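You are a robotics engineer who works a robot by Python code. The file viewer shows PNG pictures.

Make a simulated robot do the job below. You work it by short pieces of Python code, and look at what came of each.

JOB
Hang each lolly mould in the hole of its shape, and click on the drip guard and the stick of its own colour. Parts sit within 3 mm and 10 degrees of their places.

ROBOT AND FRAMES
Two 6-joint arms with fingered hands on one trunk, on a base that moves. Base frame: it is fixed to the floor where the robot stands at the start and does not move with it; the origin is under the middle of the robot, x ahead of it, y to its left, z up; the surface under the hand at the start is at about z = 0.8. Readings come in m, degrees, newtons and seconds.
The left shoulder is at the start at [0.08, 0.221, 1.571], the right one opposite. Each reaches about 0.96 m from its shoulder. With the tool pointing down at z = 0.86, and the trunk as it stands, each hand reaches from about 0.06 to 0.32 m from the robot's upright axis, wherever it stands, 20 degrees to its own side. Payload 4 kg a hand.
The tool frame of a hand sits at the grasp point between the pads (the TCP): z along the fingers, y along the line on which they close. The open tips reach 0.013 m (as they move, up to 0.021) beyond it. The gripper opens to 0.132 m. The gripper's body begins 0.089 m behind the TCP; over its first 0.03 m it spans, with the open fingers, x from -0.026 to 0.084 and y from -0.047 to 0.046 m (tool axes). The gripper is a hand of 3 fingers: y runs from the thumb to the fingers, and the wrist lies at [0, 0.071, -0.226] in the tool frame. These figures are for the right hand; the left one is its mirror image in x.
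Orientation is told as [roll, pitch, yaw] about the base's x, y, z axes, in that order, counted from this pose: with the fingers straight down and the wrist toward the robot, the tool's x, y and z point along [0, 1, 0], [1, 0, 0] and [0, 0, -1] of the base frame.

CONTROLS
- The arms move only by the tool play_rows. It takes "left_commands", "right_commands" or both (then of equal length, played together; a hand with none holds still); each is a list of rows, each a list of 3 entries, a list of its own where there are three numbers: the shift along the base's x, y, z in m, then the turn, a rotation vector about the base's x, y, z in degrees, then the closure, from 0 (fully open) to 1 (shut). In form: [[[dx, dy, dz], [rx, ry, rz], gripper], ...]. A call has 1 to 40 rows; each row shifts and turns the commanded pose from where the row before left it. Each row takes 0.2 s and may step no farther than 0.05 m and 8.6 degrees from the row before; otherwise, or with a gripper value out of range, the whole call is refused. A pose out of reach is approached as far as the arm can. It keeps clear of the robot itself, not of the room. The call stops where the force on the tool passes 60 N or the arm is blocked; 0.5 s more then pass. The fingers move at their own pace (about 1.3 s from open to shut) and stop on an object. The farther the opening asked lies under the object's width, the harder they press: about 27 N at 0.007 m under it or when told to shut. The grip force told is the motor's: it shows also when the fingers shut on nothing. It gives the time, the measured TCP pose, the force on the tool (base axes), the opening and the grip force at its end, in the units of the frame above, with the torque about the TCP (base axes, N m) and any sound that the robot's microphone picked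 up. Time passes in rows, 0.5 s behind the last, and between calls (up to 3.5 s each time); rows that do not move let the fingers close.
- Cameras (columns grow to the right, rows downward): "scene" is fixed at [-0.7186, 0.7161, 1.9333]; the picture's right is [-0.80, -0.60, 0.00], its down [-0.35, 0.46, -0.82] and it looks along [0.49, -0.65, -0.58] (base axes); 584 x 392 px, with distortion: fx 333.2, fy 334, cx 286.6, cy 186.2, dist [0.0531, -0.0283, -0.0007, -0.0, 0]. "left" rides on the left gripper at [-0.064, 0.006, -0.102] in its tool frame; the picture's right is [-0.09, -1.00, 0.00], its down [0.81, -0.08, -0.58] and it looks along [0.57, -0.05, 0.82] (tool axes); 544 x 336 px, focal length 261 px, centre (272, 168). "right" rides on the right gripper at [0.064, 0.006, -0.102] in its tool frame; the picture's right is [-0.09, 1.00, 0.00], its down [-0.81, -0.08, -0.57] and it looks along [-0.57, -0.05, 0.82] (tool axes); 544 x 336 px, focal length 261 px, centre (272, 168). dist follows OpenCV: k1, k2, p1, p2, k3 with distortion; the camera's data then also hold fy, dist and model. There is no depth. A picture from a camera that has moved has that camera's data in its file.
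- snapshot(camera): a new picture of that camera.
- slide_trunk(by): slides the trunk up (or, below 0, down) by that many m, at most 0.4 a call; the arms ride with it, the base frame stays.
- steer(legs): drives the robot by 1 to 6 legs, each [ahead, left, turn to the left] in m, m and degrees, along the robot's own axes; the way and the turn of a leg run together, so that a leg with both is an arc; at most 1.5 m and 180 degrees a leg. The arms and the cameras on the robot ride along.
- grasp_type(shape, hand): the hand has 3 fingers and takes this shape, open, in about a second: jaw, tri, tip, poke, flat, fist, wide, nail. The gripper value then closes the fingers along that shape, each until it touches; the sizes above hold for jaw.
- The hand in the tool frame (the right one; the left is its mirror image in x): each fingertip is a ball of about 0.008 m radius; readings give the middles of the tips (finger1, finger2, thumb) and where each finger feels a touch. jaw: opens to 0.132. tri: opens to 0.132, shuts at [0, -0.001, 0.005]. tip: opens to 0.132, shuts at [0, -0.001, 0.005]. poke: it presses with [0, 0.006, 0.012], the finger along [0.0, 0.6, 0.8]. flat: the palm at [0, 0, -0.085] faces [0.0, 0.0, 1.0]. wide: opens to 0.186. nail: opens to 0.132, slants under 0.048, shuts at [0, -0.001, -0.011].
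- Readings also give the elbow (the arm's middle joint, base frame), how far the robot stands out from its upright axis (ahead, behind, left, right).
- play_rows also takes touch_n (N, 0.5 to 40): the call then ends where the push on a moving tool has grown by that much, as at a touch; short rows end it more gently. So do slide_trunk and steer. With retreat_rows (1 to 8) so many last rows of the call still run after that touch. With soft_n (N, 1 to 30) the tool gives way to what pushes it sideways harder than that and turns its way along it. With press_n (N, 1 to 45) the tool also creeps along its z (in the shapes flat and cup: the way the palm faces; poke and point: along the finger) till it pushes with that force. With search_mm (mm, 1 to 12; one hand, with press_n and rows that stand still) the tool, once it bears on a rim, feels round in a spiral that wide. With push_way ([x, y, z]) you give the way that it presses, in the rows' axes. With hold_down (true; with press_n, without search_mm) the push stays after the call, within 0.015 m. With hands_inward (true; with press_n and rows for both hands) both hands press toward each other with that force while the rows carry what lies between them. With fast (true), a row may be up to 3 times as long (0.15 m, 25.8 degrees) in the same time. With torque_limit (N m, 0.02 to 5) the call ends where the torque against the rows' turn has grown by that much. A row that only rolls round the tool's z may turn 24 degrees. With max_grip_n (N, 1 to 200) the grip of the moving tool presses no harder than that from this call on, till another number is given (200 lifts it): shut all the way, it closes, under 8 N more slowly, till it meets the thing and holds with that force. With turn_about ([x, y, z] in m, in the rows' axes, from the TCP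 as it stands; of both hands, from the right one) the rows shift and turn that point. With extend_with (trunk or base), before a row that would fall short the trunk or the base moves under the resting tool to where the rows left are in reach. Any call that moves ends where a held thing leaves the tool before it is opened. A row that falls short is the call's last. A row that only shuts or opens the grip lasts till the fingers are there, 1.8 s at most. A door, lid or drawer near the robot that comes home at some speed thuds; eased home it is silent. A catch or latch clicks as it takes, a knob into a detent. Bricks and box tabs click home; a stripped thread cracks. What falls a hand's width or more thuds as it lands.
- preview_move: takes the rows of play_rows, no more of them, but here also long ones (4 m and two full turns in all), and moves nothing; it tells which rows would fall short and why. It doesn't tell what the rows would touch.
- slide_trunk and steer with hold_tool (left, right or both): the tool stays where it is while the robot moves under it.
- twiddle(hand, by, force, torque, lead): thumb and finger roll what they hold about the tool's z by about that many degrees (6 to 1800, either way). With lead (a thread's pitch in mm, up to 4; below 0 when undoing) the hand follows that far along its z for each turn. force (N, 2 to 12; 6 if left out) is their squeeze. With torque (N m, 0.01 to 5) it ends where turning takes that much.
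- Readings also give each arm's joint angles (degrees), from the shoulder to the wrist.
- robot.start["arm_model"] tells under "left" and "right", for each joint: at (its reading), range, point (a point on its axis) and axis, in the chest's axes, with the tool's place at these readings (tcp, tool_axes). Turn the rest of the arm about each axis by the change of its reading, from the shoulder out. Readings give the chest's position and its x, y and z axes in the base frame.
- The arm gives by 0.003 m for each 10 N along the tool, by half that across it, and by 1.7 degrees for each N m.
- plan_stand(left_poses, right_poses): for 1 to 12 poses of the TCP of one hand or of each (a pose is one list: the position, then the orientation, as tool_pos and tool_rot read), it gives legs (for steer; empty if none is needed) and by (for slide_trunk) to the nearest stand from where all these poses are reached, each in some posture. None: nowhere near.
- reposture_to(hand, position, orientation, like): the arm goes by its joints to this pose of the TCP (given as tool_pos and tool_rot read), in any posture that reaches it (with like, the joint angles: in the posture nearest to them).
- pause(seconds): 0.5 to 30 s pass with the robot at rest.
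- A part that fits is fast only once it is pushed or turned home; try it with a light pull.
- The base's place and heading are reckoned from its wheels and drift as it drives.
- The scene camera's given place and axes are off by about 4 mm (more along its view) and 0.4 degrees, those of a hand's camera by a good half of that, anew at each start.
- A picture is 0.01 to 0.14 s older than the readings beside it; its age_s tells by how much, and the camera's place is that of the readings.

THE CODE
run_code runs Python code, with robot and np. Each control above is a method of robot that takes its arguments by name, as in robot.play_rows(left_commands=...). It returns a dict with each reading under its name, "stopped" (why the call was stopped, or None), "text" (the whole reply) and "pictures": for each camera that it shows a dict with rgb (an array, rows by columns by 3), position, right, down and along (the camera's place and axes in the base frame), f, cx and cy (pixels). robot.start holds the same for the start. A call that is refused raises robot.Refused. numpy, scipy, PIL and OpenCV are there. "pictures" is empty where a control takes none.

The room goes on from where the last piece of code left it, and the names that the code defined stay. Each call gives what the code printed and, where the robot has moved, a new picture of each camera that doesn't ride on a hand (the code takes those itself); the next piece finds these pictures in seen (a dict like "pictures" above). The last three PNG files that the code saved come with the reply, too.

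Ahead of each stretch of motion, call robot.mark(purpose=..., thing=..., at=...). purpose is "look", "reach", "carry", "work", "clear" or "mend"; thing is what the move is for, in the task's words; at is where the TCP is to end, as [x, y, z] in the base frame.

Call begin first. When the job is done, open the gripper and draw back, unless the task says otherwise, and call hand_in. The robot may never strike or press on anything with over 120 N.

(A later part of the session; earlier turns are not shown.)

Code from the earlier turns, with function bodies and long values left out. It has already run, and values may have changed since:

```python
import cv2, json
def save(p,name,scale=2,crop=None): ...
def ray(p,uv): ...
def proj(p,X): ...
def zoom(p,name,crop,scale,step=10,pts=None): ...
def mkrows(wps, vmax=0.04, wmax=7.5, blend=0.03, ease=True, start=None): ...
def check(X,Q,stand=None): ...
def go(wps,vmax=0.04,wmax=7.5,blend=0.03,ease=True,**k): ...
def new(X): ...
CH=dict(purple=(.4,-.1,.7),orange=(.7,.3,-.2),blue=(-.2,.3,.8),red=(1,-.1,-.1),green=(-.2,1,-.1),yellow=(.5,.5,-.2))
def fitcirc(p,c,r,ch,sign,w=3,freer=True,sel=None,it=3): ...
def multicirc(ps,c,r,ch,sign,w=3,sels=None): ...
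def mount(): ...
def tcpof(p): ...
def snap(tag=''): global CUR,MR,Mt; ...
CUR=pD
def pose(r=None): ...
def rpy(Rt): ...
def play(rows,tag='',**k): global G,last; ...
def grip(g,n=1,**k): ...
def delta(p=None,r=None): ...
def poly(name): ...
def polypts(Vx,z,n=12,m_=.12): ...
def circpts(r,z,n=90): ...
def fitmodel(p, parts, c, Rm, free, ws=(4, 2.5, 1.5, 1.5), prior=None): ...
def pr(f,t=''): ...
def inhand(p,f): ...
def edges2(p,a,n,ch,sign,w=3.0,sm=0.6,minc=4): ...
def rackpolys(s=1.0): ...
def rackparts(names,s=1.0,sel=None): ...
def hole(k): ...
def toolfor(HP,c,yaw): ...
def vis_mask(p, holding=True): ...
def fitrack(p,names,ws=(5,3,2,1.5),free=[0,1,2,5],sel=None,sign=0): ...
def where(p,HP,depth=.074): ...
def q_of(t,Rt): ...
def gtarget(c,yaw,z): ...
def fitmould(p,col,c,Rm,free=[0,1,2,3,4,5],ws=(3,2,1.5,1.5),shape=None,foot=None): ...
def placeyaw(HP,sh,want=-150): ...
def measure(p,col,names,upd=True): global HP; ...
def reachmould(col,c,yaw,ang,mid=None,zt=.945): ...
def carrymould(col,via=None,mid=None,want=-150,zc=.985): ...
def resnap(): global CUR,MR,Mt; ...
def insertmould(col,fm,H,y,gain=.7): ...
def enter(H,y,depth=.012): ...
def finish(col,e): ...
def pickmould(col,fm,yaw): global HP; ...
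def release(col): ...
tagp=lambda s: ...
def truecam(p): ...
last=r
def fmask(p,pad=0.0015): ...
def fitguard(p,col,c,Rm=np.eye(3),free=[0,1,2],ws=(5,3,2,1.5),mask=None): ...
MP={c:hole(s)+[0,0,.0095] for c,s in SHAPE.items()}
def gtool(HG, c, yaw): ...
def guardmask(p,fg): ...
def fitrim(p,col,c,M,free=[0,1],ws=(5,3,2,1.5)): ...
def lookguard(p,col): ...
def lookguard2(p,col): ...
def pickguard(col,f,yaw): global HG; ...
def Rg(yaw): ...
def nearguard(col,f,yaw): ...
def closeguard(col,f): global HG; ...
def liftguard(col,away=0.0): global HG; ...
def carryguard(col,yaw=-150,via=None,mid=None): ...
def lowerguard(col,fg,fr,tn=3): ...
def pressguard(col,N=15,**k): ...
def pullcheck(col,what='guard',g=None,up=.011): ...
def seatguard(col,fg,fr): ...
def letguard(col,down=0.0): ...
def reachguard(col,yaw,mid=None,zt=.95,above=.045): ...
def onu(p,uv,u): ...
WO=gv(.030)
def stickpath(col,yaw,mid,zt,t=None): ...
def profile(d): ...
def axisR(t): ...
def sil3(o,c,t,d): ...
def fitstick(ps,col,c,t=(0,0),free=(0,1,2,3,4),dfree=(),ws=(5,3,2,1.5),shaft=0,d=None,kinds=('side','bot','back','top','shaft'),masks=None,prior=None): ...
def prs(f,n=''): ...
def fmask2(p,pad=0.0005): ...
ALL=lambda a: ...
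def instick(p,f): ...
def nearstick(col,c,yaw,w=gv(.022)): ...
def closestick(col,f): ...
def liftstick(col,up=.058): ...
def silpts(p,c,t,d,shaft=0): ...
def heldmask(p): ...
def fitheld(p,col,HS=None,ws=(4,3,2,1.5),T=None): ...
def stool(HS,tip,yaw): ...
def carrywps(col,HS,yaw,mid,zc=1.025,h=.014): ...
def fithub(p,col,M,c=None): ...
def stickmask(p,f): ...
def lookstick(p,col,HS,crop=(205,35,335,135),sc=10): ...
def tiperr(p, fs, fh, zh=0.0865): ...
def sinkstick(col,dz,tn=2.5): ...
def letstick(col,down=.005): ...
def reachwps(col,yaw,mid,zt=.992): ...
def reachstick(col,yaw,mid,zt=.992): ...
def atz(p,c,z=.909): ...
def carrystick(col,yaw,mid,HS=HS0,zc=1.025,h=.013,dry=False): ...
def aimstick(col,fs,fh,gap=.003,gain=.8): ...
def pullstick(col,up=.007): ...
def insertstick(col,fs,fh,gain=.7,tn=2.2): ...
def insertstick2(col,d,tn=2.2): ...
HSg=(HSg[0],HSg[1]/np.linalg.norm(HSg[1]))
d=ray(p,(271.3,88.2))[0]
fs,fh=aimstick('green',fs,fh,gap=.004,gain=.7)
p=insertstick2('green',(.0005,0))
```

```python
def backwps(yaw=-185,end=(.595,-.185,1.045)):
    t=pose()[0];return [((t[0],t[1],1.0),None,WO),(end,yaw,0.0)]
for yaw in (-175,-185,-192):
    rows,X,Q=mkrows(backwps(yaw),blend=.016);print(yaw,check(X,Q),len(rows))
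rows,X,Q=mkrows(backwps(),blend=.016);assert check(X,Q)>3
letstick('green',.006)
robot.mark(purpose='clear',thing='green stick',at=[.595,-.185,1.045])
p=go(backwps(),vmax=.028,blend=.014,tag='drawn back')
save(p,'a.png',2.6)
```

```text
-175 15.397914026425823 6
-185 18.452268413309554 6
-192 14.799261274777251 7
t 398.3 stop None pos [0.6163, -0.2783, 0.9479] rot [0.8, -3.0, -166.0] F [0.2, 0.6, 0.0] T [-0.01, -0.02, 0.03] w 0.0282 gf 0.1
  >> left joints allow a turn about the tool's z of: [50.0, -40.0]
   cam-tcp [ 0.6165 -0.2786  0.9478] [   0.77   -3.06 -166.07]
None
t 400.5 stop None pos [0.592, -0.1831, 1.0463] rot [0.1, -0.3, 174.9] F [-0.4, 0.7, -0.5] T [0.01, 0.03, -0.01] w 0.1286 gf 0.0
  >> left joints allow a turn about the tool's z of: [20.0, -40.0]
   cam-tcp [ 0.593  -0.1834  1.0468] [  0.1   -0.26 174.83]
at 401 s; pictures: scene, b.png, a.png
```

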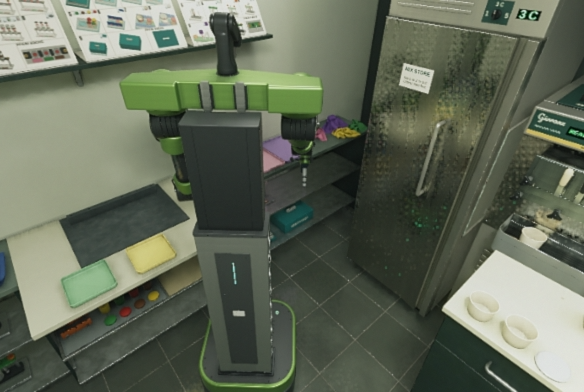

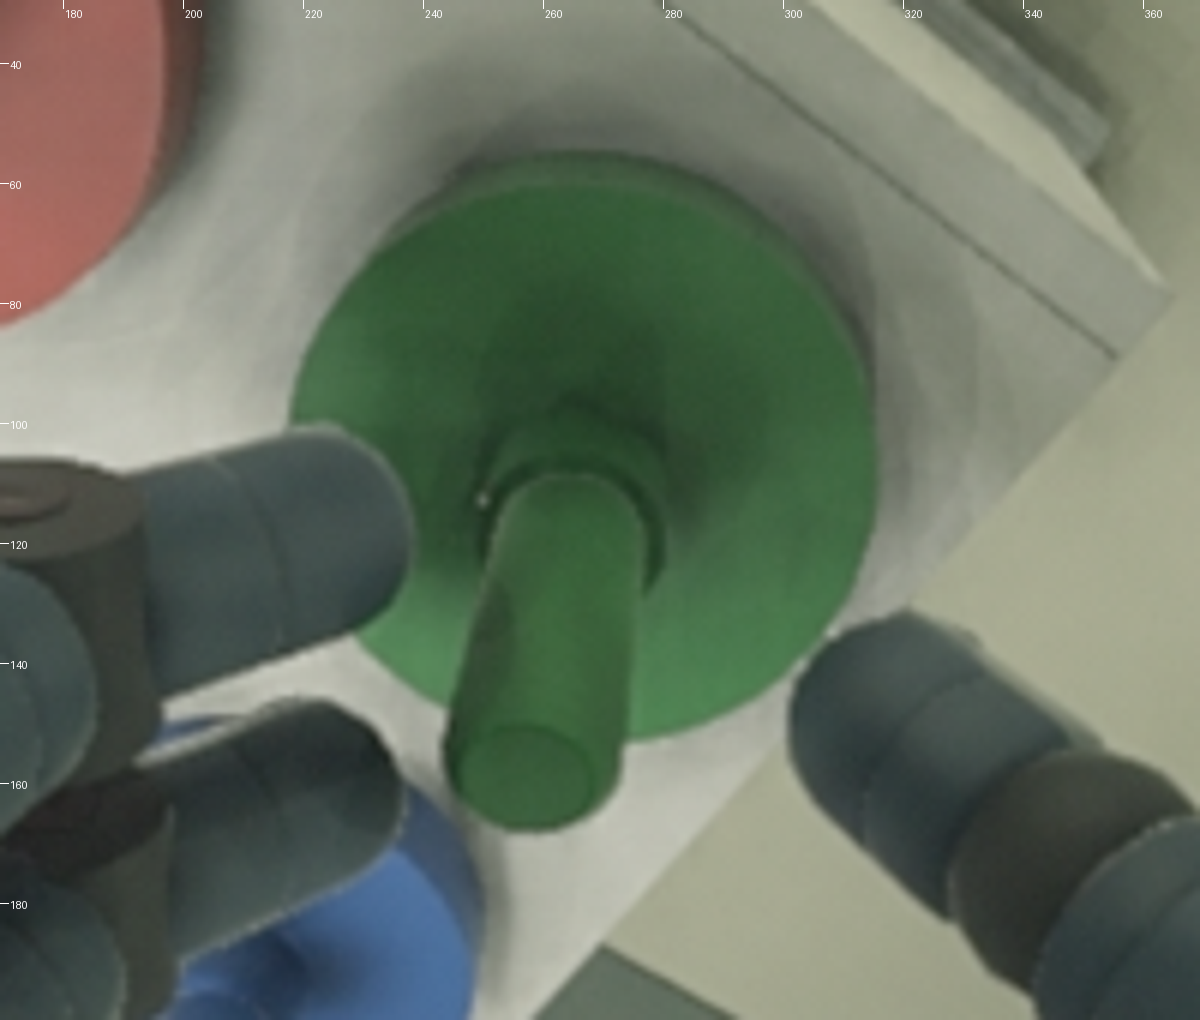

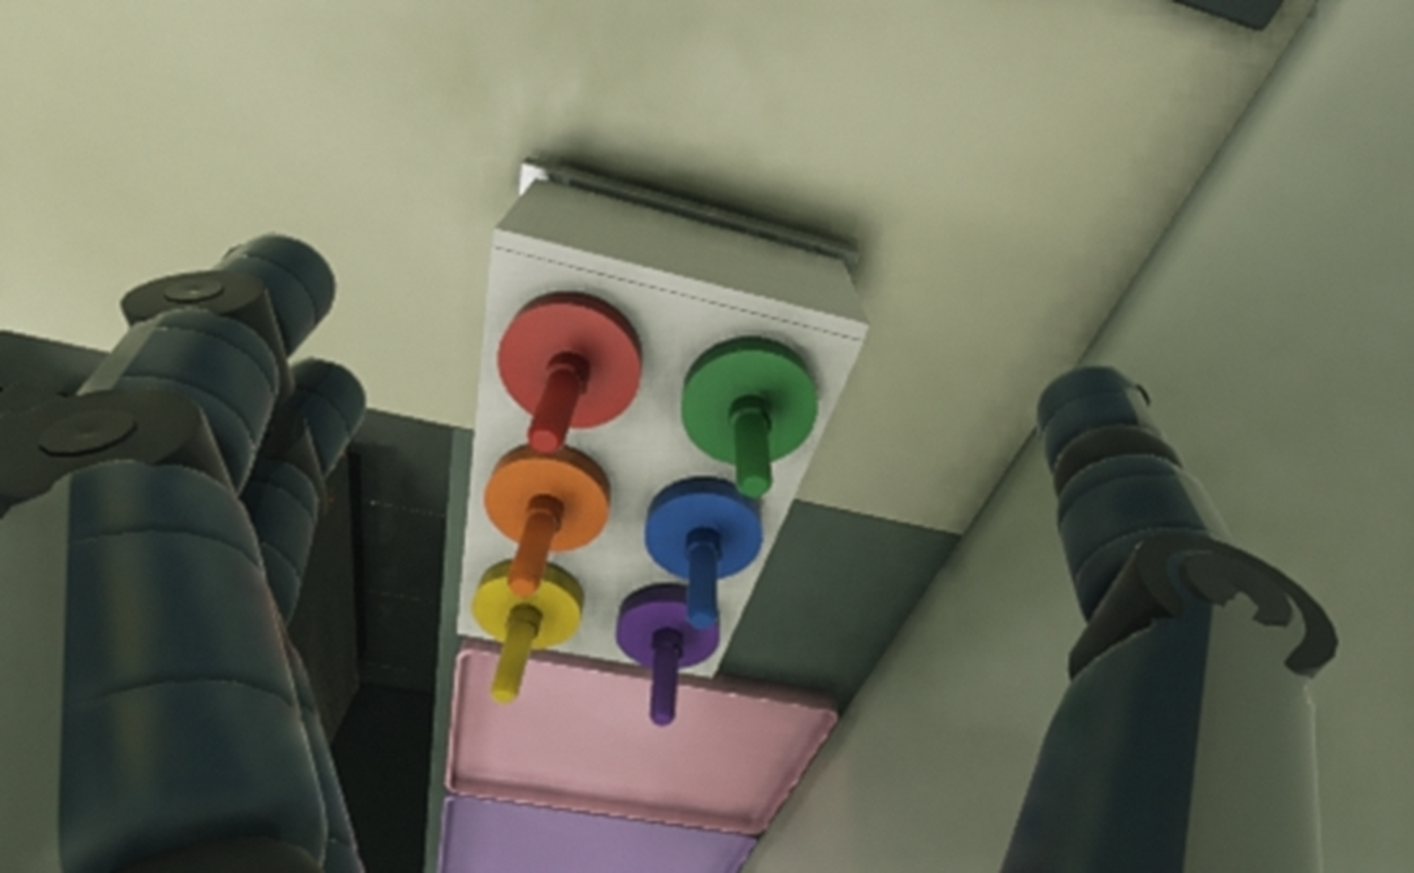

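```python
p=snap('final');pts=[];out={}
for col in MP:
    s=fitstick([p],col,np.r_[MP[col][:2],.9515],free=(0,1),ws=(4,3,2,1.5),masks=[ALL],kinds=('side','back'))
    s2=fitstick([p],col,s['c'],free=(0,1,2),ws=(2,1.5),masks=[ALL],kinds=('side','back'))
    hm=np.ones((336,544),np.uint8)
    for c2 in MP:
        for z in np.linspace(.912,.952,20):
            X=np.r_[MP[c2][:2],z];u=proj(p,X);cv2.circle(hm,(int(round(u[0])),int(round(u[1]))),int(.007*p['f']/((X-p['position'])@p['along'])+2.5),0,-1)
    M=lambda a:hm[np.clip(a[:,1].round().astype(int),0,335),np.clip(a[:,0].round().astype(int),0,543)]>0
    dd=lambda X,N:((p['position']-X)*N).sum(1)
    parts=[(*circpts(.030,0),CH[col],0,None,lambda X,N,a:(dd(X,N)<0.0)&M(a)),(*circpts(.030,-.013),CH[col],0,None,lambda X,N,a:(dd(X,N)>0.0)&M(a))]
    g=fitmodel(p,parts,MP[col]+[0,0,.0035],np.eye(3),[0,1],(4,3,2,1.5))
    print('%7s'%col,'guard off',((g['c']-MP[col])[:2]*1000).round(1),g['n'],'stick off',((s['c']-MP[col])[:2]*1000).round(1),'stick-guard',((s['c']-g['c'])[:2]*1000).round(1),'free z',s2['c'][2].round(4))
    pts+=[s['pts'][0],g['pts']]
q=dict(p);q['rgb']=(255*(p['rgb']/255.)**.8).astype(np.uint8)
zoom(q,'a.png',(165,95,345,290),6,20,np.vstack(pts));save(q['rgb'][::-1,::-1][40:280,195:385],'b.png',5)
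print(last['text'])
```

```text
purple guard off [0.7 1. ] 49 stick off [-0.3 -3. ] stick-guard [-1. -4.] free z 0.9424
 orange guard off [0.2 0.8] 55 stick off [-0.9 -1.2] stick-guard [-1.1 -2. ] free z 0.9441
   blue guard off [0.7 0.8] 54 stick off [-0.1 -2.4] stick-guard [-0.8 -3.3] free z 0.9438
    red guard off [-0.3  1. ] 57 stick off [-0.9  0.2] stick-guard [-0.6 -0.8] free z 0.9435
 yellow guard off [-0.9 -0.7] 50 stick off [-2.2 -3.4] stick-guard [-1.3 -2.7] free z 0.9434
  green guard off [0.2 1.2] 68 stick off [-0.1 -0.2] stick-guard [-0.3 -1.4] free z 0.9455
time: 400.5
left_tool_pos: [0.592, -0.1831, 1.0463]
left_tool_rot: [0.1, -0.3, 174.9]
left_contact_force: [-0.4, 0.7, -0.5]
left_wrist_torque: [0.01, 0.03, -0.01]
left_width: 0.1286
left_finger_force: 0.0
left_shape: tri
left_fingertips: [[-0.012, 0.0718, 0.006], [0.0114, 0.0708, 0.0059], [-0.0004, -0.0729, 0.0051]]
left_joint angles: [13.0, 9.9, 0.0, 120.8, -23.6, -96.8, -151.4]
left_elbow: [0.3162, 0.0224, 1.0815]
right_tool_pos: [0.133, -0.6323, 0.8559]
right_tool_rot: [0.0, 0.0, -56.6]
right_contact_force: [0.0, 0.9, -0.4]
right_wrist_torque: [0.03, 0.01, -0.04]
right_width: 0.132
right_finger_force: 0.0
right_shape: jaw
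right_fingertips: [[0.012, 0.0739, 0.0043], [-0.0118, 0.0739, 0.0051], [-0.0001, -0.0741, 0.0043]]
right_joint angles: [4.5, 45.3, 0.0, 30.2, -3.2, -115.4, -4.9]
right_elbow: [0.0153, -0.4046, 1.2065]
left joints allow a turn about the tool's z of: [20.0, -40.0]
trunk travel left (down, up): [-0.695, 0.145]
robot x, y, heading: [0.0125, 0.0343, -56.7]
stands out: [0.754, 0.29, 0.433, 0.311]
chest position: [0.0158, 0.0339, 1.4415]
chest axes: [[0.5498, -0.8353, -0.0031], [0.8353, 0.5498, -0.0001], [0.0018, -0.0025, 1.0]]
at 401 s; pictures: a.png, b.png
```

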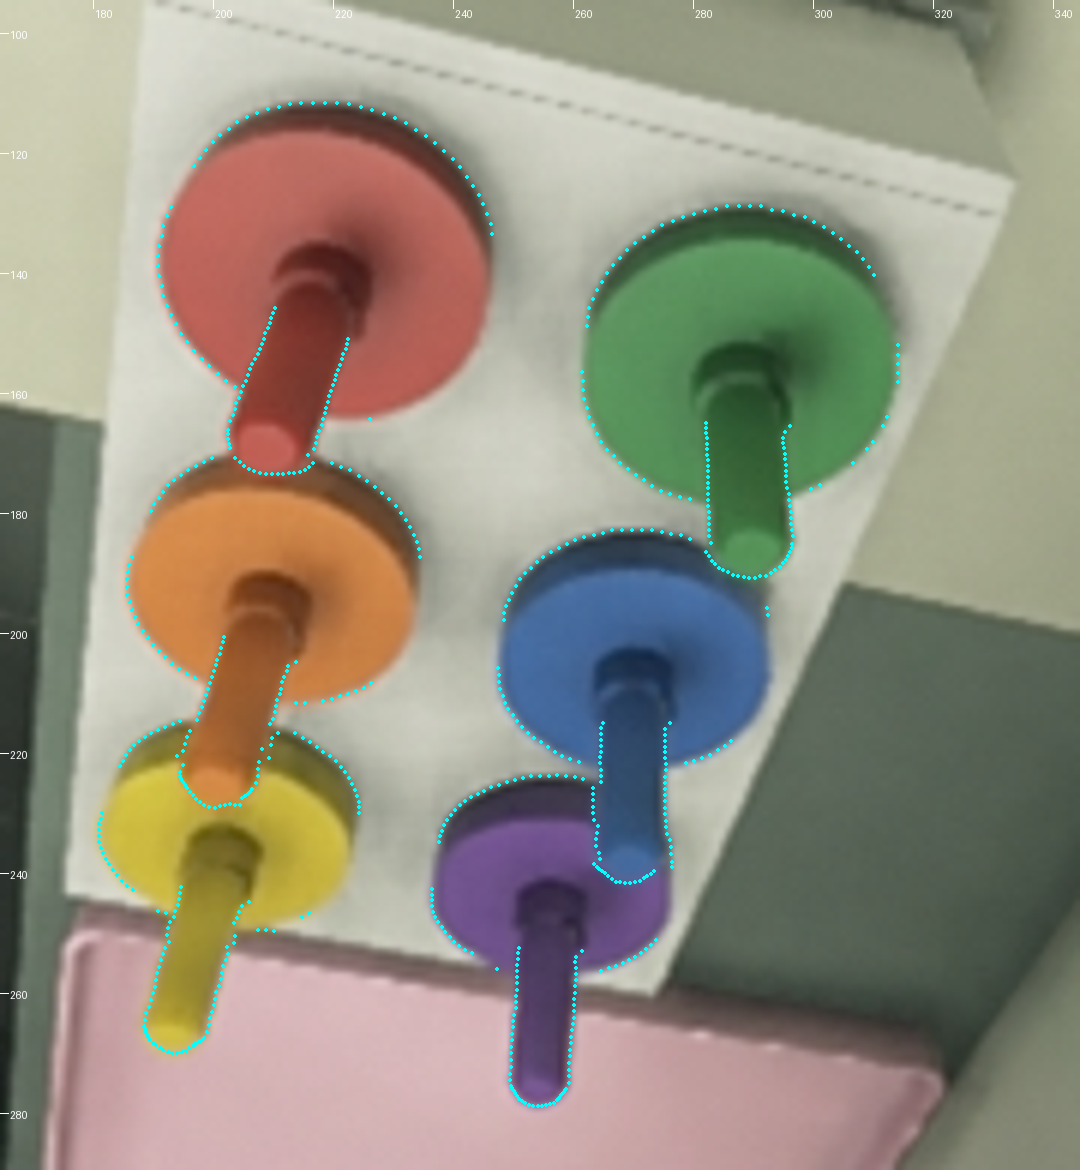

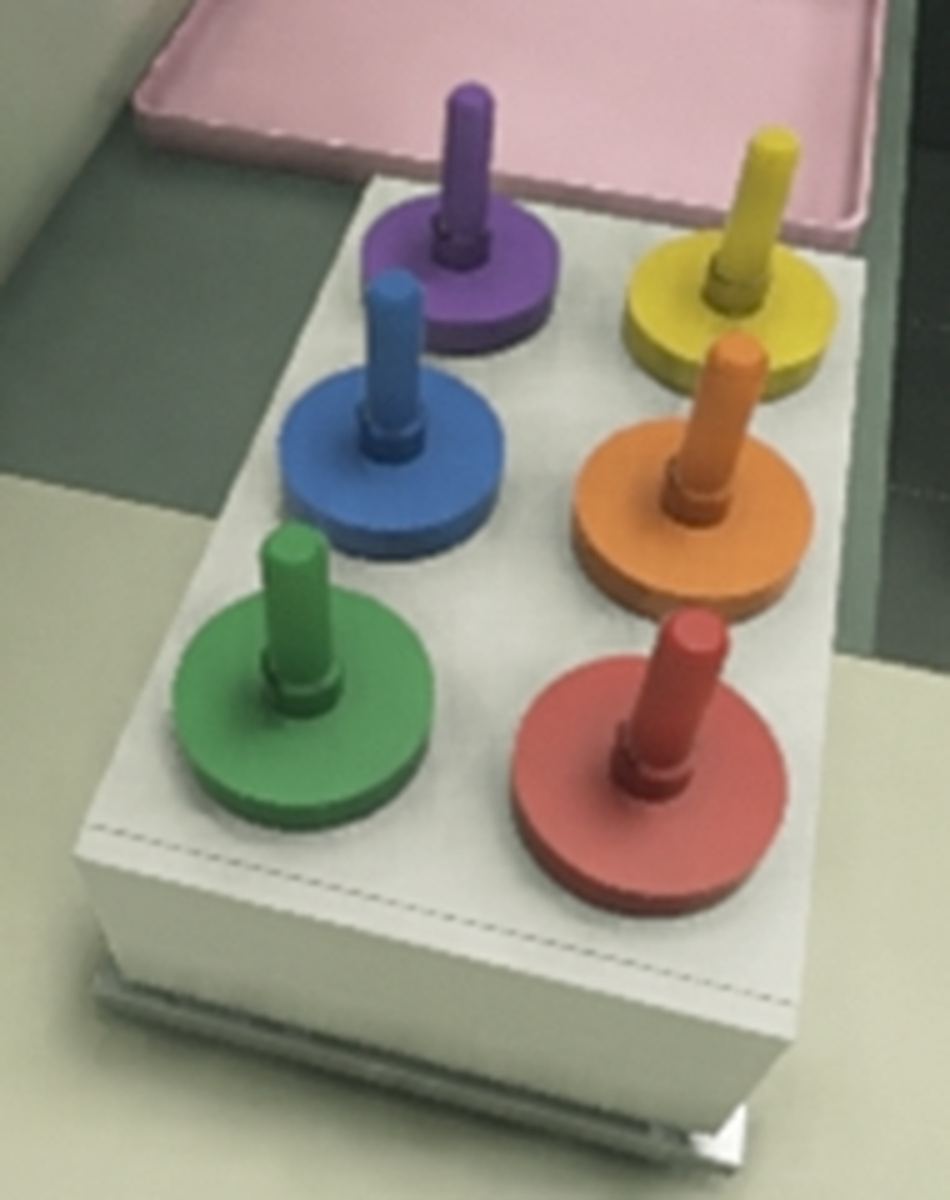

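Request:
hand_in()

```text
Handed in.
```

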